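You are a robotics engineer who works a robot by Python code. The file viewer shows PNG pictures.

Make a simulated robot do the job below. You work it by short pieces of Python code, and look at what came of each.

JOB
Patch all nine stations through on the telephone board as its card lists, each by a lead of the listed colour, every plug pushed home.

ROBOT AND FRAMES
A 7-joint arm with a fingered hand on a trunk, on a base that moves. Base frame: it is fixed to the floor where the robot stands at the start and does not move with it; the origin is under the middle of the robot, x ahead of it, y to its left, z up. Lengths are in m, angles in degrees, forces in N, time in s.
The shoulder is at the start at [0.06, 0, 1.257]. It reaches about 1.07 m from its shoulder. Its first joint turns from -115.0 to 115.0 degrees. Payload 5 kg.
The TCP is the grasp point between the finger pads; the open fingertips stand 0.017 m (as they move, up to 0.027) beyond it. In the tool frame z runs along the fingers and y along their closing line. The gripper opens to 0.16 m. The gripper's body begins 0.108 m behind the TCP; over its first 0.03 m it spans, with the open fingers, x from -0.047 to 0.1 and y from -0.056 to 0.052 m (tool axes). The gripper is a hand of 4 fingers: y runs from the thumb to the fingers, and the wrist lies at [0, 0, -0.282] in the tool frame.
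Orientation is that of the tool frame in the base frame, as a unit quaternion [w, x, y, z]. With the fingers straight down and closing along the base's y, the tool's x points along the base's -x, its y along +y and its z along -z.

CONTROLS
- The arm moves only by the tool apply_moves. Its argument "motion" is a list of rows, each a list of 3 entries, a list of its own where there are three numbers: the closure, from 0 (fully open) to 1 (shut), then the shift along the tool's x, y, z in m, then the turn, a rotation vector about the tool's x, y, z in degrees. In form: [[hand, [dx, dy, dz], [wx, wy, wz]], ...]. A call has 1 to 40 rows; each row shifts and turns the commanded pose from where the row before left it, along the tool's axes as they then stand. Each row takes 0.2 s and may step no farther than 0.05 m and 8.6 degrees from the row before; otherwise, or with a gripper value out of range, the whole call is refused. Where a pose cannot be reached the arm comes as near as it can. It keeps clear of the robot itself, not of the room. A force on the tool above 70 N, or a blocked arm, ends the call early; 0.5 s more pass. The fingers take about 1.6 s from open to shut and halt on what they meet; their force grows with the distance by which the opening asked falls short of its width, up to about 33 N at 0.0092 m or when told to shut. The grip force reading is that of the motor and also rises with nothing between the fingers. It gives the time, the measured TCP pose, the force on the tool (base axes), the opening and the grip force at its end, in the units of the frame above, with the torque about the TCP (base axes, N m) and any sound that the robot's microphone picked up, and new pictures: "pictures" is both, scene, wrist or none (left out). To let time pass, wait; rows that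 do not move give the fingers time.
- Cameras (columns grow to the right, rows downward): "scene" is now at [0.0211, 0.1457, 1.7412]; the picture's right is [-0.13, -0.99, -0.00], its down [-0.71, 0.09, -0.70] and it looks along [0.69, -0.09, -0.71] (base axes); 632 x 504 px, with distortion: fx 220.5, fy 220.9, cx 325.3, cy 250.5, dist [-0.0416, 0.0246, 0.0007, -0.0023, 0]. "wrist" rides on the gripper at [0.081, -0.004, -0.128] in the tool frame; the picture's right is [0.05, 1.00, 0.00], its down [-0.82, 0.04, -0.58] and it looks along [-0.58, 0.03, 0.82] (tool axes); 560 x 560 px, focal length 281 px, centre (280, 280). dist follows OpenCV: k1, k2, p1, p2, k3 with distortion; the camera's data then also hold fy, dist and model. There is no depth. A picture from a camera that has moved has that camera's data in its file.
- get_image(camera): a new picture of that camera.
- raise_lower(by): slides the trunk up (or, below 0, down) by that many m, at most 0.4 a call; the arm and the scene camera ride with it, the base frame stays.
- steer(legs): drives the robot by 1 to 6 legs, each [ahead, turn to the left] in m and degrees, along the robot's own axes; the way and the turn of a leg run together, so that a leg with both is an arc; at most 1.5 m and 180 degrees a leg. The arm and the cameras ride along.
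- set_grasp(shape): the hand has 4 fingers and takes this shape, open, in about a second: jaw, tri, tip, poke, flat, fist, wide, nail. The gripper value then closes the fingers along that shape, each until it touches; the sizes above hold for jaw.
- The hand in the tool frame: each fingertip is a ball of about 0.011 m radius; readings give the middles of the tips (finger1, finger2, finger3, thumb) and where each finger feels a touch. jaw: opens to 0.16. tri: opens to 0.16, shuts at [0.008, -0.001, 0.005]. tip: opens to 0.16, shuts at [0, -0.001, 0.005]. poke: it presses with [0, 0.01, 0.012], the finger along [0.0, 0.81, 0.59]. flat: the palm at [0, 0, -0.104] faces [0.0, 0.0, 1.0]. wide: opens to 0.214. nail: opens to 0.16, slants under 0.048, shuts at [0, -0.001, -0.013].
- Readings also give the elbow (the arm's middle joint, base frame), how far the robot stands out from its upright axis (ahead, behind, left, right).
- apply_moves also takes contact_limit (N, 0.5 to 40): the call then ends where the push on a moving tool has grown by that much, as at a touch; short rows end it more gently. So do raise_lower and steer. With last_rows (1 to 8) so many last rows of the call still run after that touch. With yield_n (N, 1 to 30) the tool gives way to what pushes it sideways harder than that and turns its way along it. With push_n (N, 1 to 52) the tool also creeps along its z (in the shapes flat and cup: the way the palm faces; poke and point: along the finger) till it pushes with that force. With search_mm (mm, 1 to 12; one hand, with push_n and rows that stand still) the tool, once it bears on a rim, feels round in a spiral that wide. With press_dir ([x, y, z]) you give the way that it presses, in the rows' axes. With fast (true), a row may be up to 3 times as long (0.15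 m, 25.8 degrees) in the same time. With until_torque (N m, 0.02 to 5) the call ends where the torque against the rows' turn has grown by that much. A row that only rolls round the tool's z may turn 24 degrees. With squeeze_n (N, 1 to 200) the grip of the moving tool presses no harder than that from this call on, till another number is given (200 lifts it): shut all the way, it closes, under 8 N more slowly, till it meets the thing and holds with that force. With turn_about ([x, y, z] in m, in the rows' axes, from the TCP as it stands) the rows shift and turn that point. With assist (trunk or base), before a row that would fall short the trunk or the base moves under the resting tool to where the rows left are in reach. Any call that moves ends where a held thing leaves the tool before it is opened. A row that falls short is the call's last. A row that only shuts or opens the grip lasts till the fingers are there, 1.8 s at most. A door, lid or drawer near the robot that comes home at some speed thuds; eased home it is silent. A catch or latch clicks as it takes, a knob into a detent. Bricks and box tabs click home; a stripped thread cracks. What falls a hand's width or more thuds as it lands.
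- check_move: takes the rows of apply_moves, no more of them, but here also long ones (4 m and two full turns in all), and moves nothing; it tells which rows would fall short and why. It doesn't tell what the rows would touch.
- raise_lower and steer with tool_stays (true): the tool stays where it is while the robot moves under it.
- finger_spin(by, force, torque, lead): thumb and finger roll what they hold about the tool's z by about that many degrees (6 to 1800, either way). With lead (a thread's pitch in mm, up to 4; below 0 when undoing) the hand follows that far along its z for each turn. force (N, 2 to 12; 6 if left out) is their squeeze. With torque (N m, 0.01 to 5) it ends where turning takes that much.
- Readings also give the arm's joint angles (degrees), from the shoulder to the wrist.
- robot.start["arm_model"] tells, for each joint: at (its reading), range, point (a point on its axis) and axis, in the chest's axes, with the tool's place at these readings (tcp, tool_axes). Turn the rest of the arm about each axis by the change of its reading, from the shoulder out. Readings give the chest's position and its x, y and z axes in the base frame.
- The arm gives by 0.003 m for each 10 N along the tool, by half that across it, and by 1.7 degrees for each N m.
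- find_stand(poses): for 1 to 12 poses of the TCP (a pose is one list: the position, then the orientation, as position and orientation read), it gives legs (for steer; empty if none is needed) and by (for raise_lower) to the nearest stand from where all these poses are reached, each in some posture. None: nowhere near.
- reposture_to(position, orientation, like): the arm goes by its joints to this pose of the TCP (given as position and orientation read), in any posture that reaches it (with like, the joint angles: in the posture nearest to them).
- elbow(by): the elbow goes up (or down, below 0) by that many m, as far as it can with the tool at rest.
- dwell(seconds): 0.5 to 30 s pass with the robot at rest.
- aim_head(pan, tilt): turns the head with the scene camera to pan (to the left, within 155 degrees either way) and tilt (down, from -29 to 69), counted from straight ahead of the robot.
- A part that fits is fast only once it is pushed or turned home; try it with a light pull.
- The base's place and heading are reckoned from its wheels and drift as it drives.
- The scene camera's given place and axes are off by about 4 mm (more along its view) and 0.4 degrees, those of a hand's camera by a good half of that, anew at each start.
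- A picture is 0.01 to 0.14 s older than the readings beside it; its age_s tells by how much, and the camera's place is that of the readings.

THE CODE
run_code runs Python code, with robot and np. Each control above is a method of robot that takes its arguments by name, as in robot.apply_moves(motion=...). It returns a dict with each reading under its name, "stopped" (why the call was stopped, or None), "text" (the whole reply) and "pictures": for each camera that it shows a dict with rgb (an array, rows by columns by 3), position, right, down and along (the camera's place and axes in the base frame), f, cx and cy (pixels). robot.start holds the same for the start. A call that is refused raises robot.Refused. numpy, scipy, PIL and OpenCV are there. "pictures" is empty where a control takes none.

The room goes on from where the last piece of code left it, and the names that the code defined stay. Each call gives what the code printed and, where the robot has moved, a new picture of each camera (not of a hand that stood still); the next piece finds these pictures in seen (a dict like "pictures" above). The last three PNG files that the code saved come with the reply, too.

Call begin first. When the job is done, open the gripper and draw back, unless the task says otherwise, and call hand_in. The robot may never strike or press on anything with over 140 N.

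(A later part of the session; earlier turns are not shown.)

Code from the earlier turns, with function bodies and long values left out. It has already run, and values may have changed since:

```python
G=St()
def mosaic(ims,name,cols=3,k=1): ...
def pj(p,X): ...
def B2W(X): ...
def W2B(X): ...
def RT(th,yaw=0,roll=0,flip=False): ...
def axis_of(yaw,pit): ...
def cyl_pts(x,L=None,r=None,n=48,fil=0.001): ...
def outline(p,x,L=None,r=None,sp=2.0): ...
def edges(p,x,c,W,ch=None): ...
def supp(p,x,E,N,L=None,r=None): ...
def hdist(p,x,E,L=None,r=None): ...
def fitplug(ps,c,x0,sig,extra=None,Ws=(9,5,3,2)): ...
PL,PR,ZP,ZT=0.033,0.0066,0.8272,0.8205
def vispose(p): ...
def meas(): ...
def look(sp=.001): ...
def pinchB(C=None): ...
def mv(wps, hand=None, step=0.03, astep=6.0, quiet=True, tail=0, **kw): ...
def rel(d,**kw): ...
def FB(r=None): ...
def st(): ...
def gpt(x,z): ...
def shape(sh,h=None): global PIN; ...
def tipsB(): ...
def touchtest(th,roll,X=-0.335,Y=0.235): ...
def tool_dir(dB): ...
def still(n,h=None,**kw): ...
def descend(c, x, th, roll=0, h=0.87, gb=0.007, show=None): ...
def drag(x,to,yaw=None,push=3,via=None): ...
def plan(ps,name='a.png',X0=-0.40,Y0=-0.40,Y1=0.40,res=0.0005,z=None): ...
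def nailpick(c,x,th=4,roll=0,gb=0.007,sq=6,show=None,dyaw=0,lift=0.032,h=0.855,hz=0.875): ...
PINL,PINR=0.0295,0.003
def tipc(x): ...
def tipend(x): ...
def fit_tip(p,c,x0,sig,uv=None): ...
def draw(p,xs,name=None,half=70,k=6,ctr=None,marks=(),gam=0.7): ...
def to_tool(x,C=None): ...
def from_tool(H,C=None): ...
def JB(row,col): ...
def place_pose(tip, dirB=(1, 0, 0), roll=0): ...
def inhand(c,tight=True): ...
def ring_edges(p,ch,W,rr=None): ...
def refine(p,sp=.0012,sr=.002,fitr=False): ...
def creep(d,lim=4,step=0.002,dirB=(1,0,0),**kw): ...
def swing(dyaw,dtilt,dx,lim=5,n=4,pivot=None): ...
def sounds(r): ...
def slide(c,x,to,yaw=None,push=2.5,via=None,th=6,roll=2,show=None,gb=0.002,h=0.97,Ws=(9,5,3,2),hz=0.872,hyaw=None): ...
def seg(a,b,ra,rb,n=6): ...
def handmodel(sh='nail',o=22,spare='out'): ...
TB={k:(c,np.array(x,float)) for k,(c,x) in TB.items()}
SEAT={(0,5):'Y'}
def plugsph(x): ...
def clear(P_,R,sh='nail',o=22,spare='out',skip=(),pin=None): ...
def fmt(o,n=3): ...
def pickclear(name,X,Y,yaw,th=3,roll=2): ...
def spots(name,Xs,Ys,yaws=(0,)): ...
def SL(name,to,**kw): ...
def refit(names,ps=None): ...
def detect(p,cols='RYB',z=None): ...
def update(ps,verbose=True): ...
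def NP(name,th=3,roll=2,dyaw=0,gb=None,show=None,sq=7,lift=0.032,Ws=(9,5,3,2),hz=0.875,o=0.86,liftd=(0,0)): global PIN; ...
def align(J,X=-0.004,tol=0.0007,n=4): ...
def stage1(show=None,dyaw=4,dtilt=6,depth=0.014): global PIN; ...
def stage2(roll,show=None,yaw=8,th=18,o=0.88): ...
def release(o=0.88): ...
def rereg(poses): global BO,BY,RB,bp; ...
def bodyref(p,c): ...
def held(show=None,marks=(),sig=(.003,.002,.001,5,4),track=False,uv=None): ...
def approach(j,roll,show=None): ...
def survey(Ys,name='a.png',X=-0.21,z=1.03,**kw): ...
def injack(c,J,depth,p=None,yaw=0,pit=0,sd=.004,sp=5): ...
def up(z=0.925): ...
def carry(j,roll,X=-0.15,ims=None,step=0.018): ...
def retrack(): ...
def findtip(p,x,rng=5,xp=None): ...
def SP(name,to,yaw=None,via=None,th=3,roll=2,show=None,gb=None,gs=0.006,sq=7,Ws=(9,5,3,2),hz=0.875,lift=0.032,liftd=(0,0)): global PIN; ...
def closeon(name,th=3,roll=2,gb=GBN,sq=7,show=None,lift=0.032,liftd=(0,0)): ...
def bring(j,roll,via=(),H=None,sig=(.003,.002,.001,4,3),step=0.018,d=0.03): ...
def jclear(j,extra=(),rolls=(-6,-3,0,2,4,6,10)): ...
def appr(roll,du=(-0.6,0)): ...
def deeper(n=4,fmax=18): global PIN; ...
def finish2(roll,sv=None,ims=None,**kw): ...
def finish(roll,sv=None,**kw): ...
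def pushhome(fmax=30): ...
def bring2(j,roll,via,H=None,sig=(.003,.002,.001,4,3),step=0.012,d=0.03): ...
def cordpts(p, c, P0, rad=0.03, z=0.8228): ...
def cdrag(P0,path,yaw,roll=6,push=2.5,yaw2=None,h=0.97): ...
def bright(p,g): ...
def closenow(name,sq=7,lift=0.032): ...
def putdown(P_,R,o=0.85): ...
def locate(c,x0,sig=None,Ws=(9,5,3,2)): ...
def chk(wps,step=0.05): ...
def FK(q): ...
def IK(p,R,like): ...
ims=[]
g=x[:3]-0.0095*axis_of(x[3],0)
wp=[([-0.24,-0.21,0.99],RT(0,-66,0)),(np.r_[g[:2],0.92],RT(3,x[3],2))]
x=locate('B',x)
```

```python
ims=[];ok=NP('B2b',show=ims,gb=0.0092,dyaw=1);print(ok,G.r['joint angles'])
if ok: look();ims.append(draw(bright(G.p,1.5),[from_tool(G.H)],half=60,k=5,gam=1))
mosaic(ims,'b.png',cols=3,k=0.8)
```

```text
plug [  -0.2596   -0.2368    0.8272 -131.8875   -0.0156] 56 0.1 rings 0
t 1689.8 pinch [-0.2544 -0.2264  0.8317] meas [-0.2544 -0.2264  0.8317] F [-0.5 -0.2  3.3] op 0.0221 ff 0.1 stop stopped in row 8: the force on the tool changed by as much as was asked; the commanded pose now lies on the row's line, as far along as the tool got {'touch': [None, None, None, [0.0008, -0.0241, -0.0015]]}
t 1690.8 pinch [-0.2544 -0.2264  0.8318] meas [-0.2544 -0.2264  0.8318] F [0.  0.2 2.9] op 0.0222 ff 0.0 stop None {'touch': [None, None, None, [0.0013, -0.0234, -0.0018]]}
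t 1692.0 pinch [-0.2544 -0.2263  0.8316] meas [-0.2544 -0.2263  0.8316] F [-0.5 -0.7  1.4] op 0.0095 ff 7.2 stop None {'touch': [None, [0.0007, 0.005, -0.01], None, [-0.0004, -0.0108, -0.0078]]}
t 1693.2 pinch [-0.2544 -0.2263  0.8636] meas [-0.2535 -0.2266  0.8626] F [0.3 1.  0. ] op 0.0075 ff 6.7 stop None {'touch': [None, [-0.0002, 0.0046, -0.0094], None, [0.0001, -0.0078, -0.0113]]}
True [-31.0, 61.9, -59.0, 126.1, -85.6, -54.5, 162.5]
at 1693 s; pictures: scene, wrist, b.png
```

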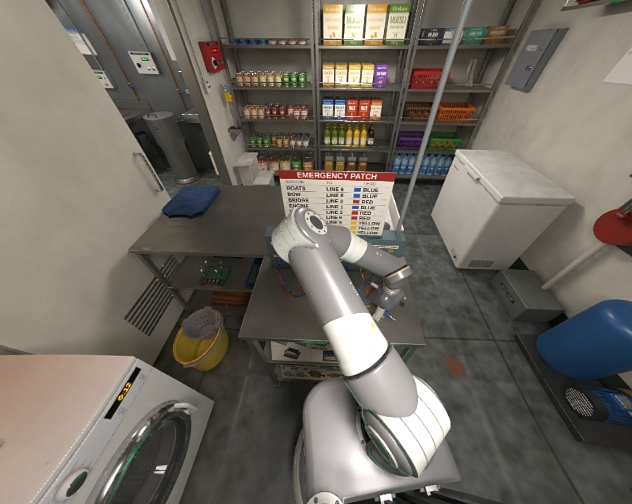

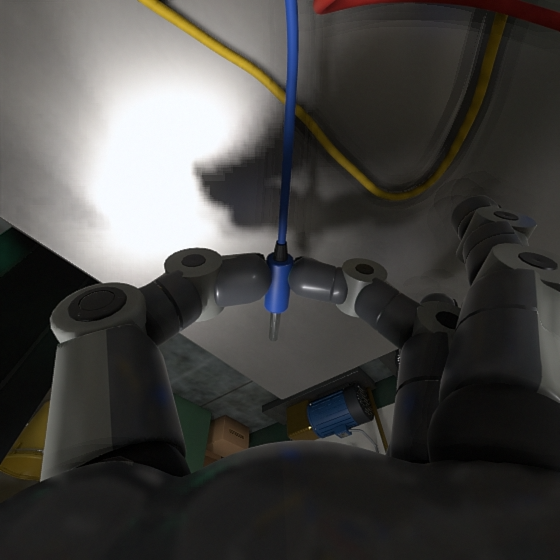

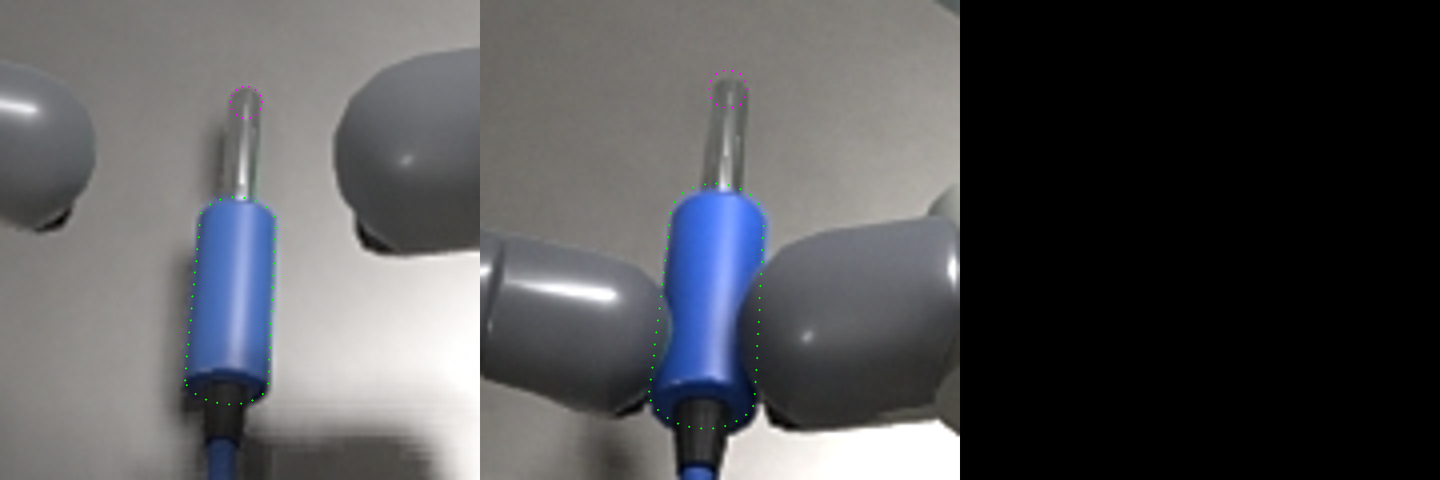

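```python
bring2((1,8),10,[([-0.255,-0.21,0.90],RT(3,-112,3)),([-0.255,-0.17,0.96],RT(3,-60,6)),([-0.21,-0.16,0.995],RT(3,-10,9)),([-0.12,-0.196,0.988],'R')],H=([-0.0068,-0.003,-0.009],[-0.997,0.0,0.07]),step=0.012);print(G.r['joint angles'])
```

```text
OFF by [-0.0024  0.0069 -0.0012]
t 1703.4 pinch [-0.0865 -0.191   0.9669] meas [-0.0865 -0.191   0.9669] F [ 0.2  0.3 -0.3] op 0.0075 ff 7.0 stop None {'touch': [None, [-0.0001, 0.0048, -0.0083], None, [0.0002, -0.0076, -0.0106]]}
tip offset px 0.75 -1.25
in hand [-0.081  -0.1913  0.9647 -0.0455  0.4957] n 50 0.35 q 1.52 rings 3 H [-0.0061 -0.0029 -0.0095] [-0.998  0.004  0.057] op 0.0075
[-19.7, 55.6, -58.0, 98.6, -93.7, -75.5, 58.0]
at 1703 s; pictures: scene, wrist, b.png
```

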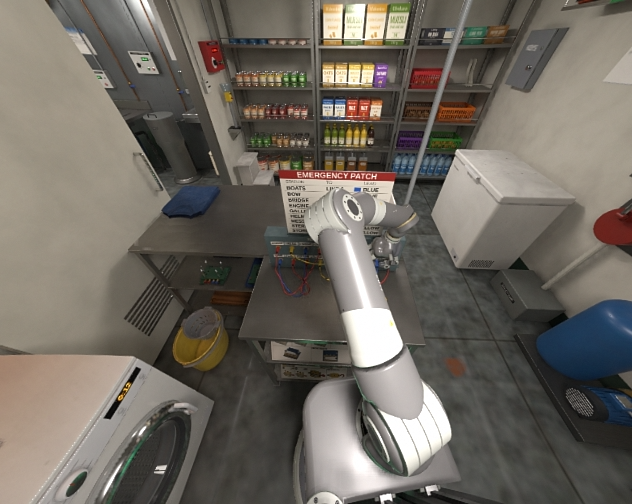

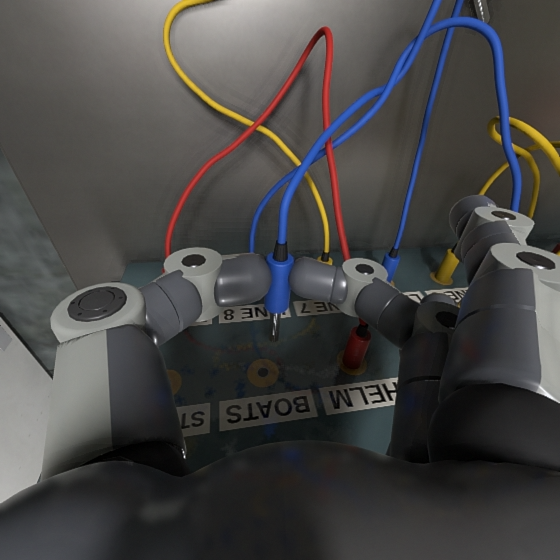

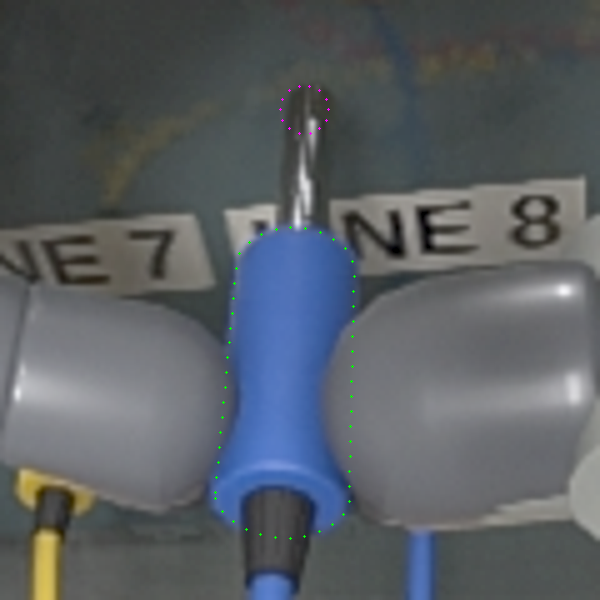

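```python
appr(10,du=(-0.7,0.0))
```

```text
in hand [-0.0816 -0.1913  0.9652 -0.7209  0.4558] n 51 0.22 q 0.0 rings 3 H [-0.0056 -0.0028 -0.01  ] [-0.998 -0.008  0.056] op 0.0075
body shift px [-0.   0.1  0.2  0. ] n 51
tip [-0.0052 -0.1988  0.9648] J [ 0.     -0.1983  0.9646] rings 5 83
[[0.0299, 0.0947, 0.0055], [-0.0002, 0.0126, -0.0122], [-0.0297, 0.0989, 0.0034], [-0.0012, -0.0182, -0.0139]] [-15.5, 58.0, -56.0, 91.0, -94.1, -78.7, 62.2] [-0.3 -0.   0. ]
at 1705 s; pictures: scene, wrist, b.png
```

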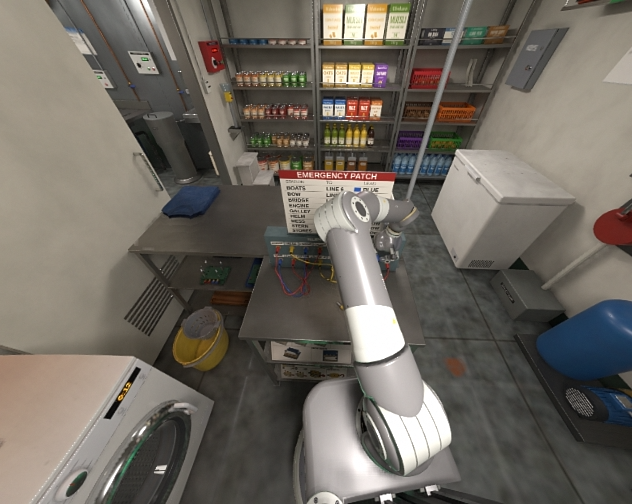

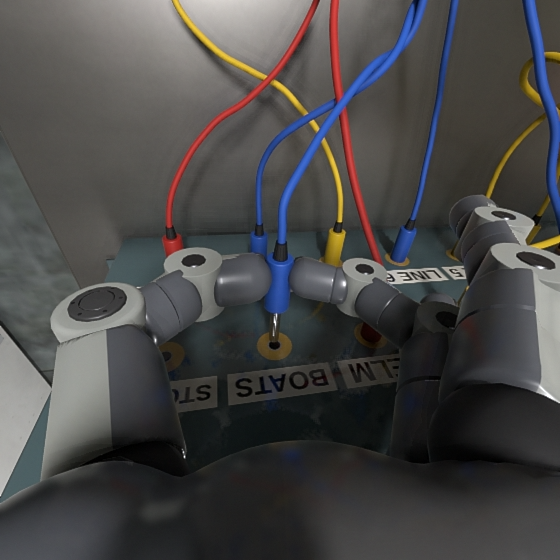

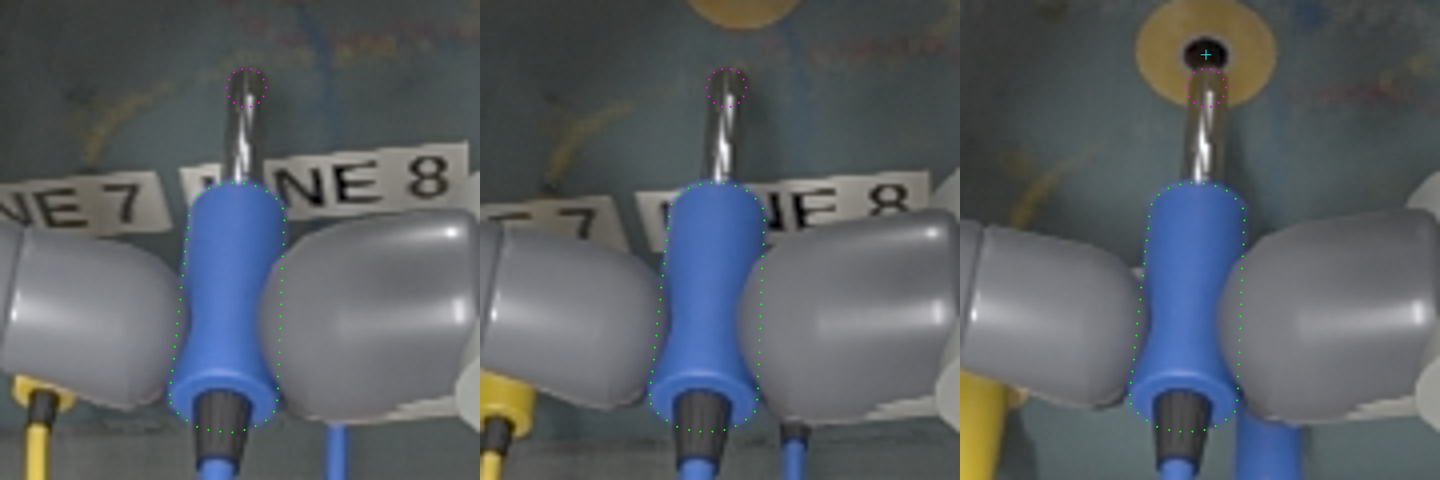

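```python
ims=[];G.depth=0
ok=stage1(ims,dyaw=5.5,depth=0.013)
if not ok and G.depth>0.007: ok=deeper() or G.depth>0.0093
if ok: finish2(10,[-0.16],ims)
else: mosaic(ims,'b.png',cols=5,k=0.6)
```

```text
aligned [-5.2 -0.5  0.1] [-0.2 -0.2] rings 5 0
fed [ 6.2 -0.1 -0.3] F [-0.6 -1.2  0. ] [None, [0.0002, 0.0045, -0.0089], None, [-0.0001, -0.0086, -0.0104]]
t 1709.9 pinch [-0.0365 -0.1978  0.9633] meas [-0.0407 -0.1993  0.9631] F [-12.7  -0.7   1.3] op 0.0059 ff 14.9 stop None {'touch': [None, [0.001, 0.0055, -0.0103], None, [-0.0021, -0.0079, -0.0111]]}
in jack: depth 9.7 yaw 1.8 pitch 0.1 n 43 0.22 pinch [-0.0413 -0.1993  0.9635]
in jack: depth 10.4 yaw 0.3 pitch 0.0 n 69 0.14 pinch [-0.0424 -0.1987  0.9674]
at boot [ 0.5 -0.3 -0.4] rings 9 F [0.3 0.1 0.1] None
t 1716.1 pinch [-0.0591 -0.1986  0.9645] meas [-0.0605 -0.1998  0.9642] F [-0.6 -0.6  0. ] op 0.0018 ff 21.9 stop None {'touch': [None, [-0.0002, 0.0008, -0.0131], None, [-0.0054, -0.0084, -0.0117]]}
push -58.3:-6 -55.3:-5 -53.5:-6 -52.8:-10 -51.3:-14 -51.6:-18 -51.0:-22 -45.3:-14 -42.7:-16 -40.3:-17*snap -40.1:-18 -39.7:-23 F [-23.    1.1   0.2] op 0.0024 [None, [-0.0003, 0.0022, -0.0126], None, [-0.0069, -0.0072, -0.0133]]
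HOME (1, 8) ('B2b', 'B')
seen ['Y3a']
at 1731 s; pictures: scene, wrist, b.png, a.png
```

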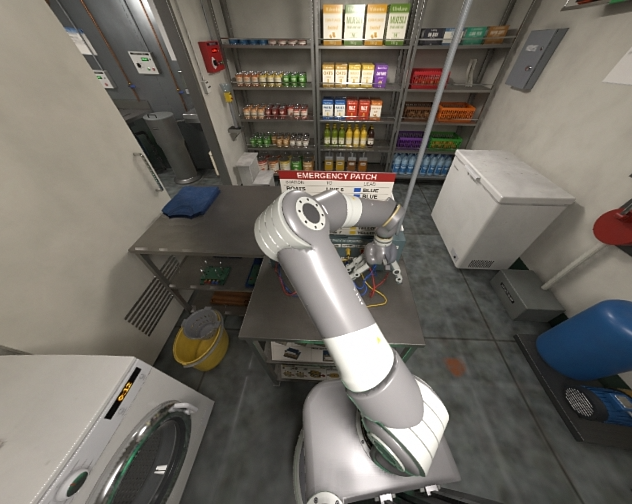

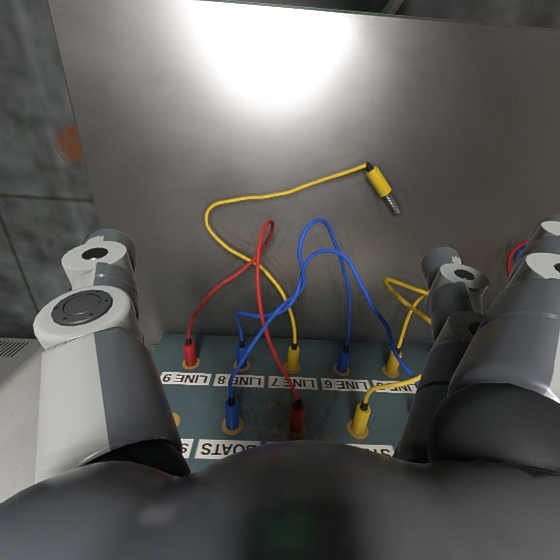

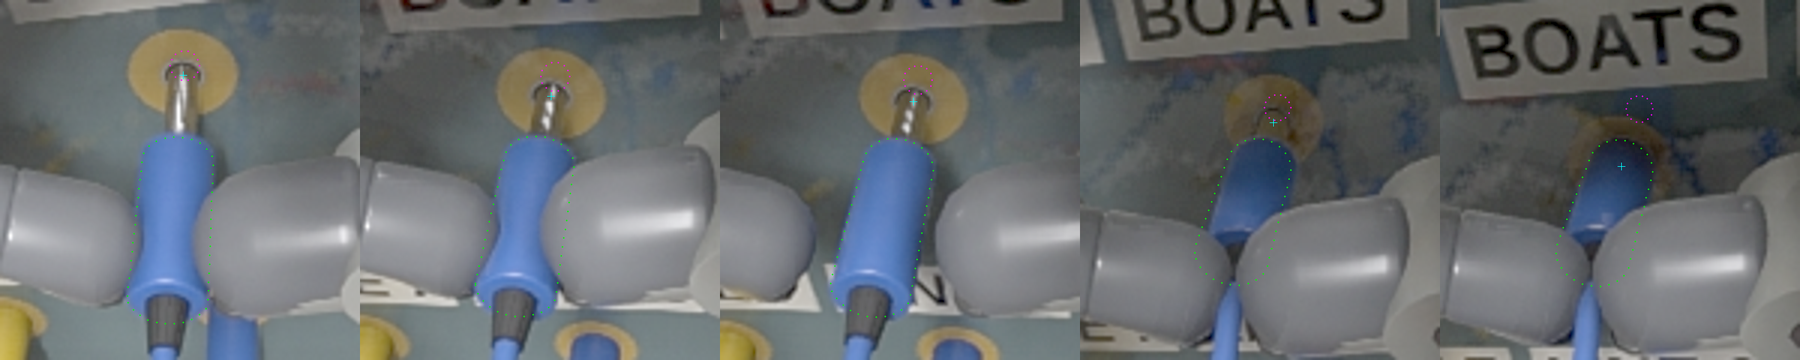

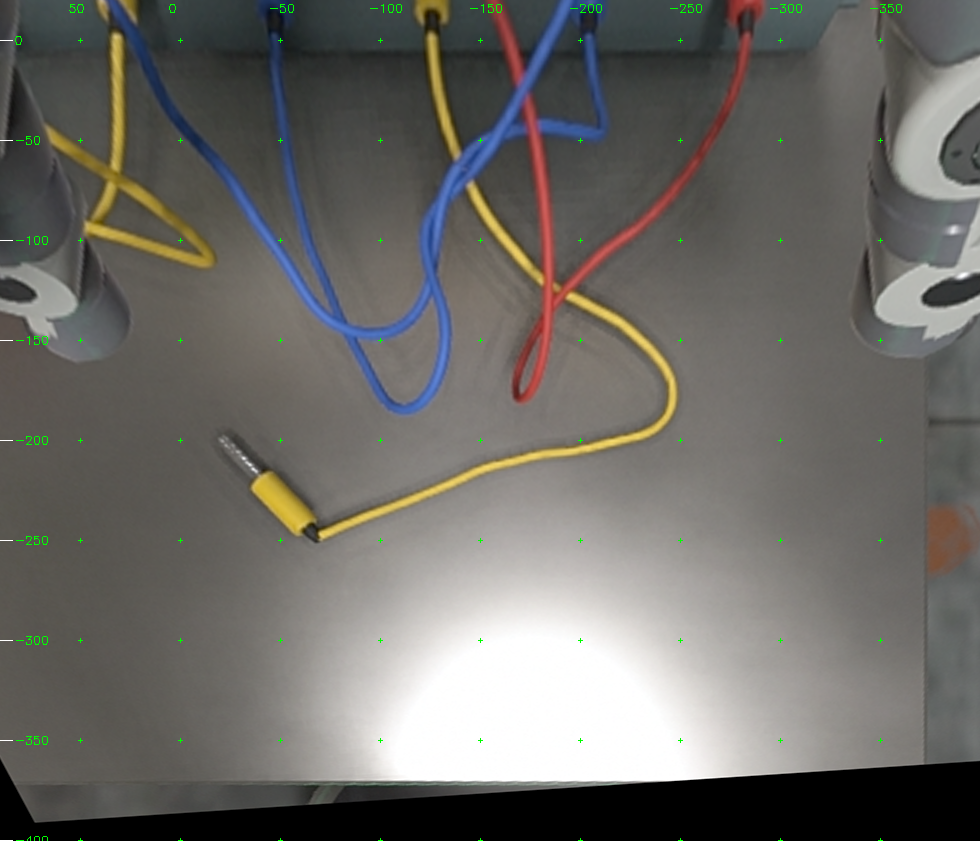

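```python
x=TB['Y3a'][1];g=x[:3]-0.009*axis_of(x[3],0)
mv([([-0.24,-0.09,1.0],RT(0,22,0)),(np.r_[g[:2],0.925],RT(3,x[3],2))],hand=0.75,step=0.03,tail=2);print(G.r['joint angles'])
x=locate('Y',x);print(x,G.fit['n']);ims=[draw(G.p,[x],half=60,k=5)]
if G.fit['n']>35:
    TB['Y3a']=('Y',x);ok=NP('Y3a',show=ims,gb=0.0095);print(ok,G.r['joint angles'])
    if ok: look();ims.append(draw(bright(G.p,1.3),[from_tool(G.H)],half=60,k=5,gam=1))
mosaic(ims,'b.png',cols=3,k=0.8)
```

```text
[-47.5, 48.3, -58.9, 125.9, -96.8, -55.9, 12.8]
[-0.2334 -0.0527  0.8272 44.0065  0.0036] 52
plug [-0.2348 -0.0528  0.8272 43.5616  0.0405] 61 0.01 rings 0
t 1738.3 pinch [-0.2417 -0.0588  0.8324] meas [-0.2417 -0.0588  0.8324] F [0.  0.5 1.5] op 0.0227 ff 0.0 stop stopped in row 9: the force on the tool changed by as much as was asked; the commanded pose now lies on the row's line, as far along as the tool got {'touch': [None, None, None, [0.0011, -0.0244, -0.0027]]}
t 1739.3 pinch [-0.2415 -0.0589  0.8325] meas [-0.2415 -0.0589  0.8325] F [0.3 0.  2.7] op 0.0224 ff 0.0 stop None {'touch': [None, None, None, [0.002, -0.0221, -0.0018]]}
t 1740.5 pinch [-0.2419 -0.0586  0.832 ] meas [-0.2419 -0.0586  0.832 ] F [ 0.6 -0.6  3.7] op 0.0094 ff 6.9 stop None {'touch': [[0.0315, 0.1177, -0.0002], [-0.0003, 0.0048, -0.011], None, [-0.0003, -0.0109, -0.0072]]}
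t 1741.7 pinch [-0.2419 -0.0586  0.864 ] meas [-0.2422 -0.0595  0.8632] F [-0.9 -0.2 -0.4] op 0.0079 ff 6.9 stop None {'touch': [None, [0.0004, 0.0045, -0.0105], None, [-0.0005, -0.0072, -0.0091]]}
True [-42.8, 54.6, -51.1, 125.1, -88.5, -50.2, 4.3]
at 1742 s; pictures: scene, wrist, b.png
```

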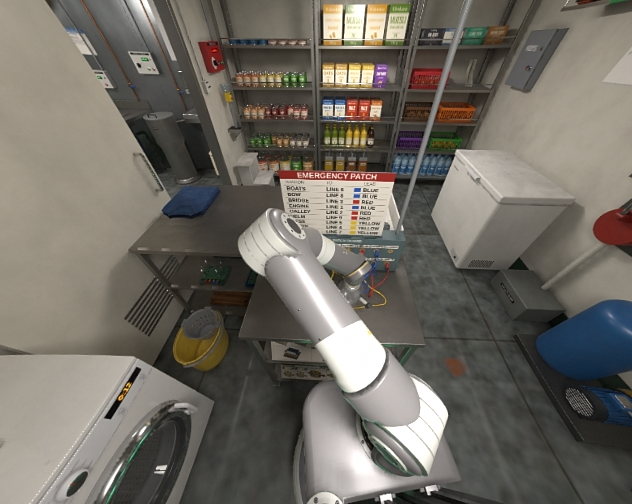

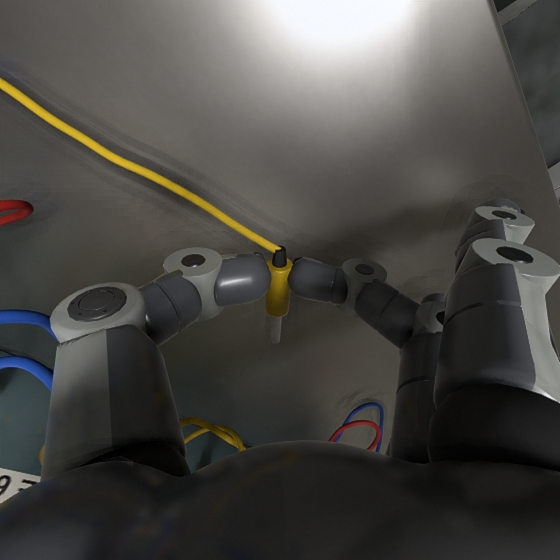

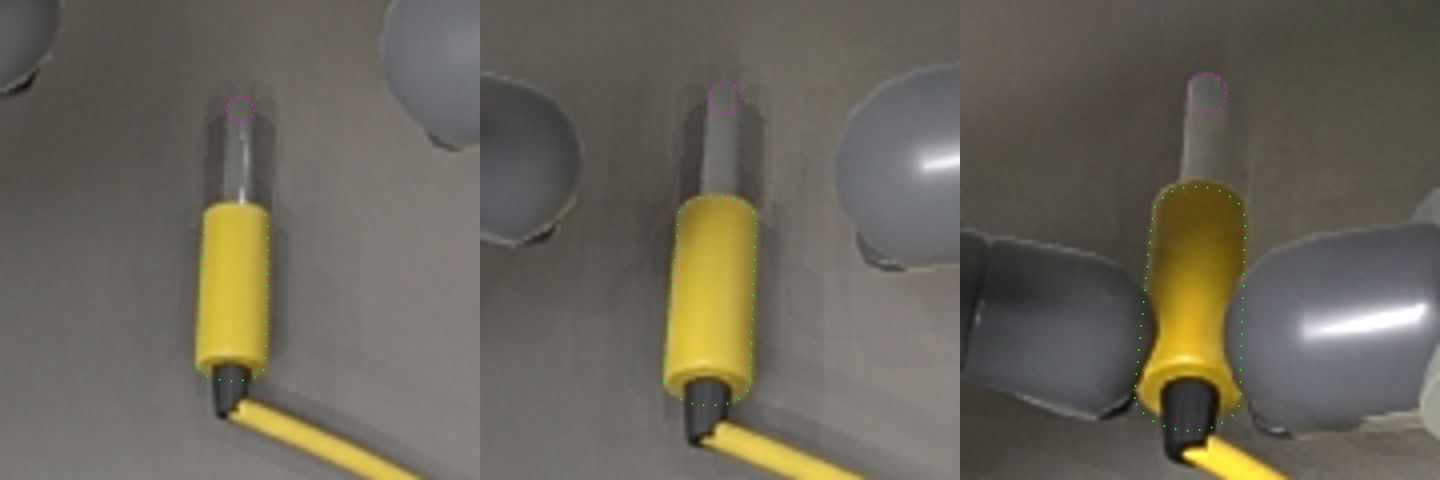

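```python
bring2((1,9),10,[([-0.25,-0.07,0.92],None),([-0.245,-0.16,0.985],RT(3,24,6)),([-0.19,-0.25,0.995],'R'),([-0.12,-0.264,0.988],'R')],H=([-0.0095,-0.003,-0.009],[-0.997,0.005,0.07]),step=0.014);print(G.r['joint angles'])
```

```text
t 1748.2 pinch [-0.0857 -0.2634  0.9679] meas [-0.0841 -0.2608  0.9674] F [ 0.5  0.2 -0.6] op 0.0078 ff 7.3 stop None {'touch': [None, [-0.0005, 0.0054, -0.0094], None, [0.0, -0.0078, -0.01]]}
tip offset px -0.75 0.25
in hand [-0.074  -0.2617  0.9638  0.4125 -0.4361] n 48 0.24 q 1.68 rings 4 H [-0.0092 -0.0028 -0.0091] [-0.997  0.011  0.078] op 0.0078
[-9.9, 56.4, -55.5, 94.3, -95.0, -77.1, 54.5]
at 1748 s; pictures: scene, wrist, b.png
```

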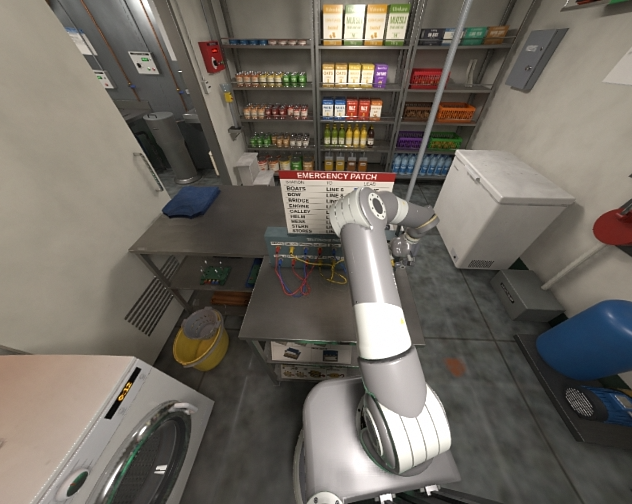

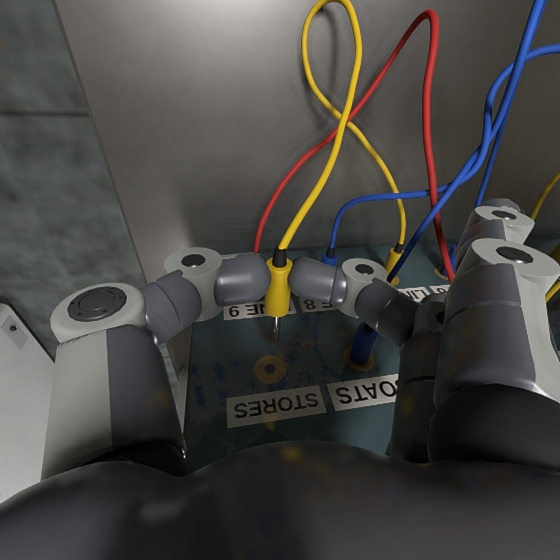

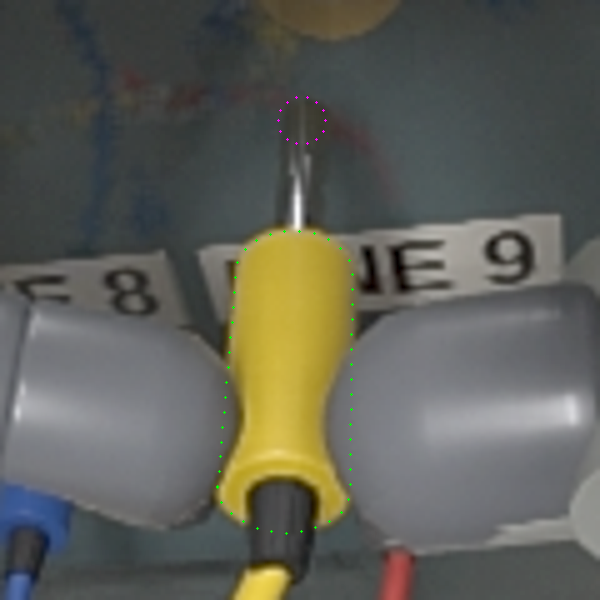

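```python
appr(10,du=(-0.4,0.2))
```

```text
in hand [-0.0741 -0.2617  0.9638  0.0228 -0.3206] n 48 0.24 q 0.0 rings 4 H [-0.0092 -0.0027 -0.0091] [-0.997  0.005  0.075] op 0.0078
body shift px [ 0.1 -0.  -0.1 -0. ] n 47
tip [-0.005  -0.2647  0.964 ] J [ 0.     -0.2644  0.9646] rings 4 61
[[0.0298, 0.1043, -0.0001], [-0.0001, 0.0128, -0.0114], [-0.0298, 0.0987, 0.0027], [-0.0002, -0.0178, -0.0139]] [-8.0, 58.0, -54.4, 89.5, -94.9, -78.2, 57.2] [-0.3 -0.4 -0.6]
at 1750 s; pictures: scene, wrist, b.png
```

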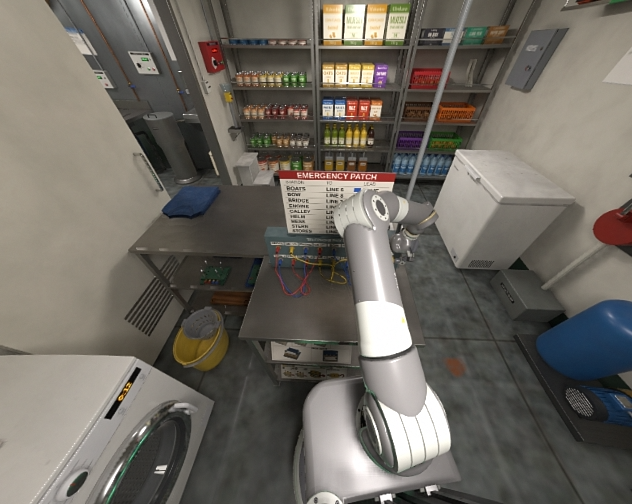

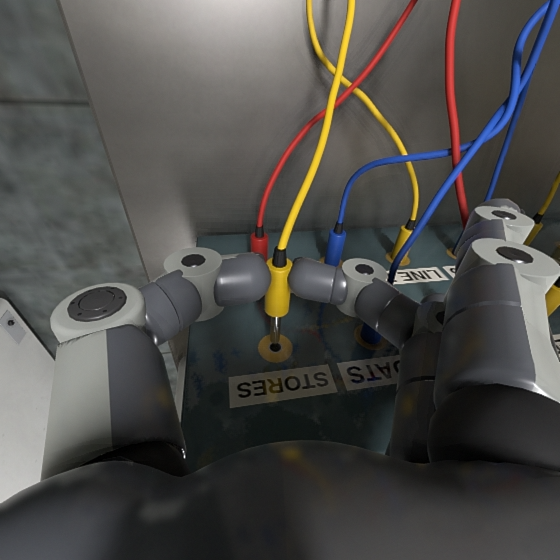

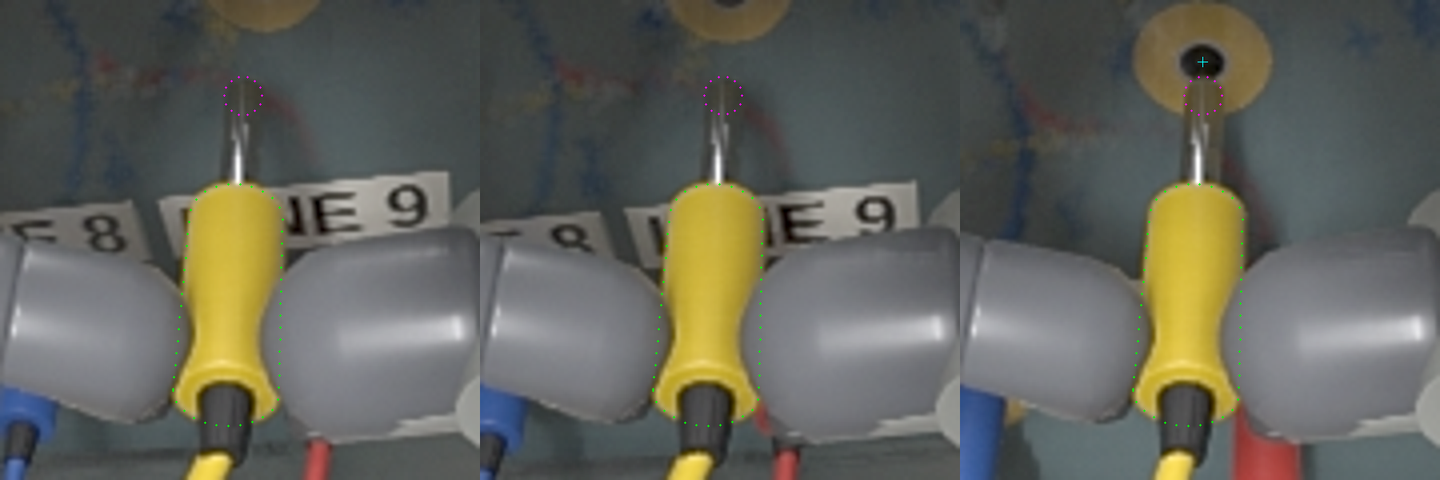

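```python
ims=[];G.depth=0
ok=stage1(ims)
if not ok and G.depth>0.007: ok=deeper() or G.depth>0.0093
if ok: finish2(10,[-0.18],ims)
else: mosaic(ims,'b.png',cols=5,k=0.6)
```

```text
aligned [-3.7 -0.3  0.2] [0.  0.2] rings 5 1
fed [ 5.3 -0.7  1.3] F [-0.1  0.3 -0.3] [None, [0.0001, 0.0047, -0.01], None, [0.0007, -0.0075, -0.0113]]
t 1755.4 pinch [-0.0392 -0.2648  0.965 ] meas [-0.0438 -0.2652  0.964 ] F [-9.5 -0.7  1.4] op 0.0062 ff 14.7 stop None {'touch': [None, [0.0015, 0.0043, -0.0099], None, [0.0, -0.0084, -0.0111]]}
in jack: depth 13.5 yaw 0.9 pitch 0.0 n 40 0.19 pinch [-0.0421 -0.265   0.9651]
in jack: depth 13.8 yaw 0.2 pitch 0.1 n 66 0.17 pinch [-0.0424 -0.2647  0.9674]
at boot [-0.8  0.3  0.9] rings 6 F [-0.4 -0.5  0.1] None
t 1760.5 pinch [-0.057  -0.2641  0.9658] meas [-0.0575 -0.2647  0.9656] F [-0.8 -0.7 -0. ] op 0.0011 ff 22.3 stop None {'touch': [None, [0.0, 0.0018, -0.0127], None, [-0.0044, -0.0059, -0.0121]]}
push -55.0:-3 -53.3:-6 -52.5:-8 -51.6:-11 -47.0:-9 -46.1:-9 -43.1:-9 -41.6:-10*snap -40.3:-14 -40.2:-18 F [-17.9  -0.5  -0.1] op 0.0011 [None, [-0.0001, 0.0017, -0.0137], None, [-0.0064, -0.0068, -0.0115]]
HOME (1, 9) ('Y3a', 'Y')
seen []
at 1773 s; pictures: scene, wrist, b.png, a.png
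```

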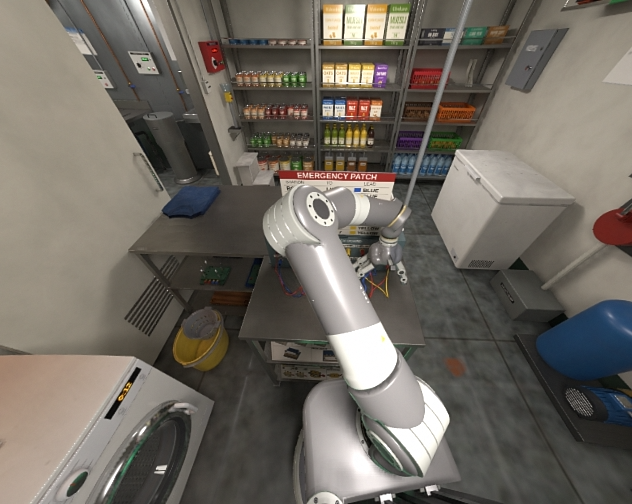

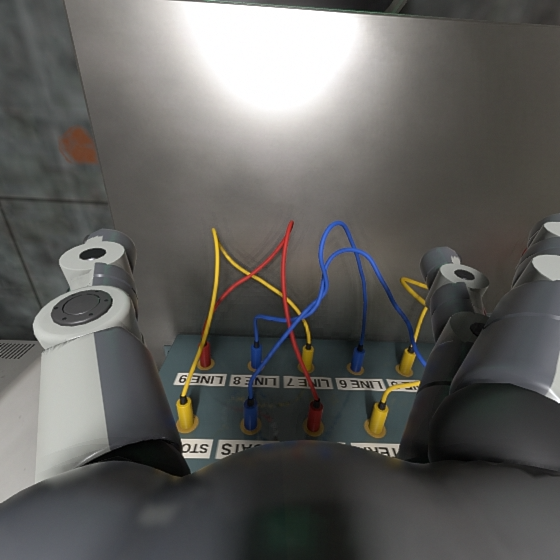

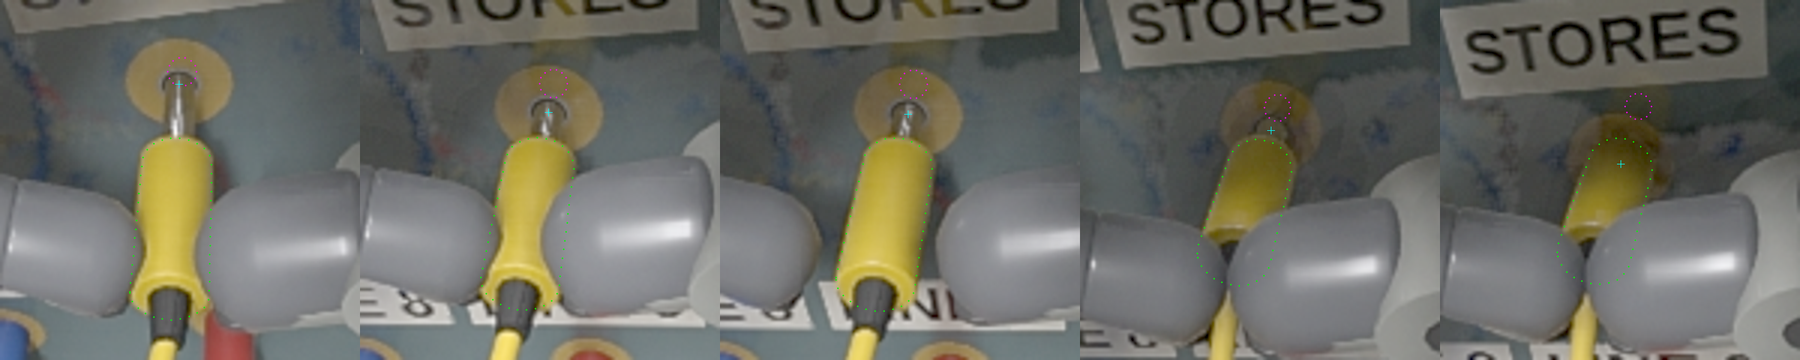

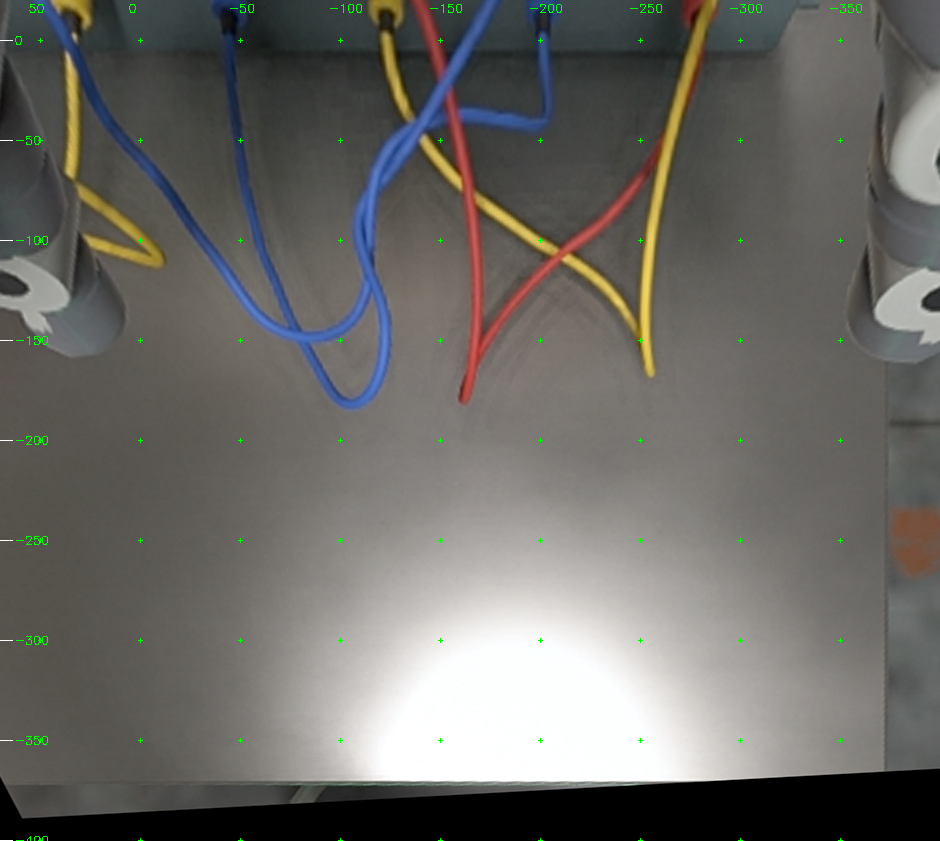

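```python
V=[]
for Y in (-0.264,-0.132,0.0,0.132,0.245):
    mv([([-0.125,Y,1.035],RT(-4,0,4))],hand=0.0,step=0.035,tail=3);V.append(look())
import io,contextlib
ims=[];res={}
for row in (1,0):
    for col in range(1,10):
        J=JB(row,col);c=SEAT[(row,col)];out=[]
        for p in V:
            dy=abs(W2B(p['position'])[1]-J[1])
            if dy>0.14: continue
            with contextlib.redirect_stdout(io.StringIO()): x=injack(c,J,0.028,p=p,sd=.006,sp=1)
            out.append((G.fit['n']-100*dy,G.fit['n'],tipend(x)[0]*1000,p,x))
        out.sort(key=lambda o:-o[0]);res[(row,col)]=[(o[1],round(o[2],1)) for o in out]
        p=out[0][3];ims.append(draw(p,[],half=32,k=5,ctr=pj(p,B2W(J+[-0.012,0,0]))[0],gam=0.6))
        print((row,col),c,res[(row,col)])
mosaic(ims,'b.png',cols=9,k=0.65);print(PINL)
```

```text
(1, 1) R [(41, np.float64(30.3))]
(1, 2) Y [(31, np.float64(36.3)), (31, np.float64(35.7))]
(1, 3) B [(41, np.float64(30.3)), (4, np.float64(30.1))]
(1, 4) R [(42, np.float64(30.1)), (41, np.float64(30.3))]
(1, 5) B [(41, np.float64(30.0)), (0, np.float64(28.0))]
(1, 6) Y [(31, np.float64(35.7)), (33, np.float64(35.7))]
(1, 7) R [(41, np.float64(30.1)), (0, np.float64(28.0))]
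(1, 8) B [(41, np.float64(30.1)), (23, np.float64(36.9))]
(1, 9) Y [(29, np.float64(36.0)), (0, np.float64(28.0))]
(0, 1) B [(33, np.float64(29.7))]
(0, 2) R [(34, np.float64(30.0)), (26, np.float64(21.6))]
(0, 3) R [(28, np.float64(29.8)), (14, np.float64(30.0))]
(0, 4) Y [(28, np.float64(34.2)), (25, np.float64(33.8))]
(0, 5) Y [(27, np.float64(34.2)), (31, np.float64(33.8))]
(0, 6) B [(33, np.float64(29.5)), (21, np.float64(29.3))]
(0, 7) Y [(24, np.float64(34.7)), (31, np.float64(33.9))]
(0, 8) B [(33, np.float64(29.3)), (30, np.float64(29.4))]
(0, 9) R [(34, np.float64(29.6)), (36, np.float64(29.6))]
0.0295
at 1780 s; pictures: scene, wrist, b.png
```

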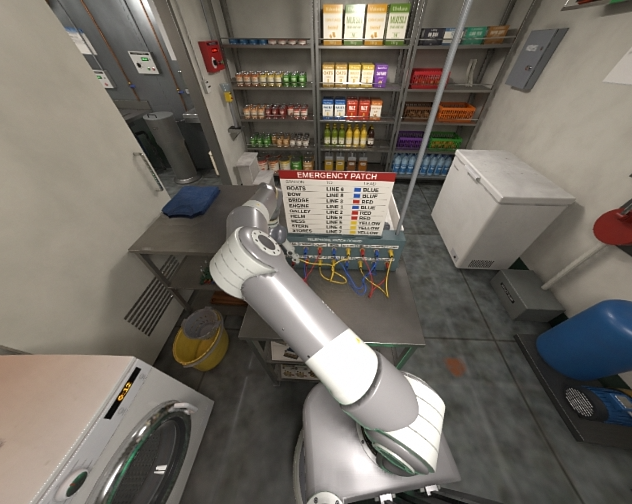

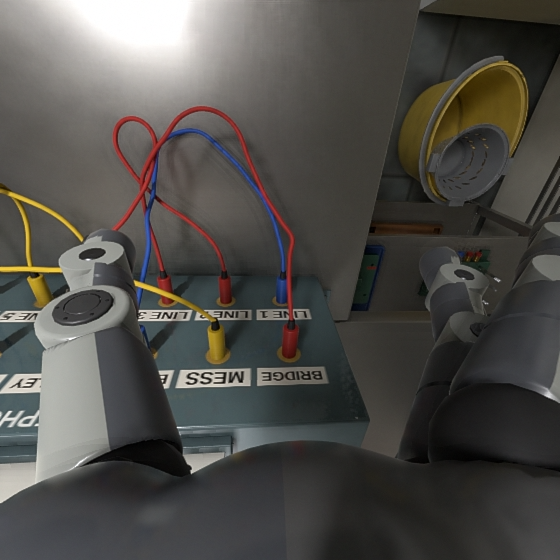

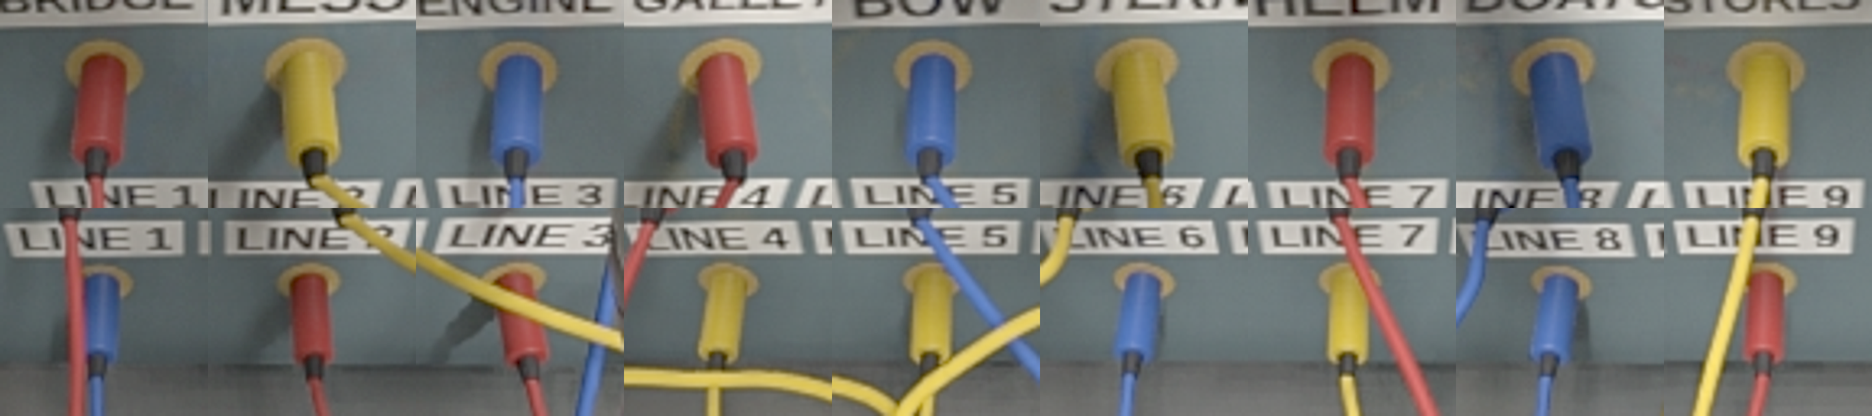

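```python
def crop(p,ctr,half,k,marks=()):
    return draw(p,[],half=half,k=k,ctr=pj(p,B2W(ctr))[0],gam=0.65,marks=marks)
ims=[]
for j in [(1,1),(1,2),(1,6),(1,9),(0,9),(0,4),(0,5),(0,7)]:
    J=JB(*j);p=min(V,key=lambda p:abs(W2B(p['position'])[1]-J[1]))
    ims.append(draw(p,[np.r_[J+[-PL/2,0,0],0,0]],half=28,k=8,ctr=pj(p,B2W(J+[-0.018,0,0]))[0],gam=0.6))
mosaic(ims,'b.png',cols=4,k=0.9)
mv([([-0.2,0.1,1.06],RT(-4,0,2)),([-0.2,-0.12,1.0],RT(10,0,0))],hand=0.0,step=0.04,tail=3);p1=look()
mv([([-0.2,-0.17,0.98],RT(15,35,0))],hand=0.0,step=0.04,tail=3);p2=look()
mosaic([crop(p1,[-0.12,-0.12,0.87],125,4),crop(p2,[-0.12,-0.12,0.87],125,4)],'a.png',cols=2,k=0.9)
```

```text
at 1786 s; pictures: scene, wrist, b.png, a.png
```

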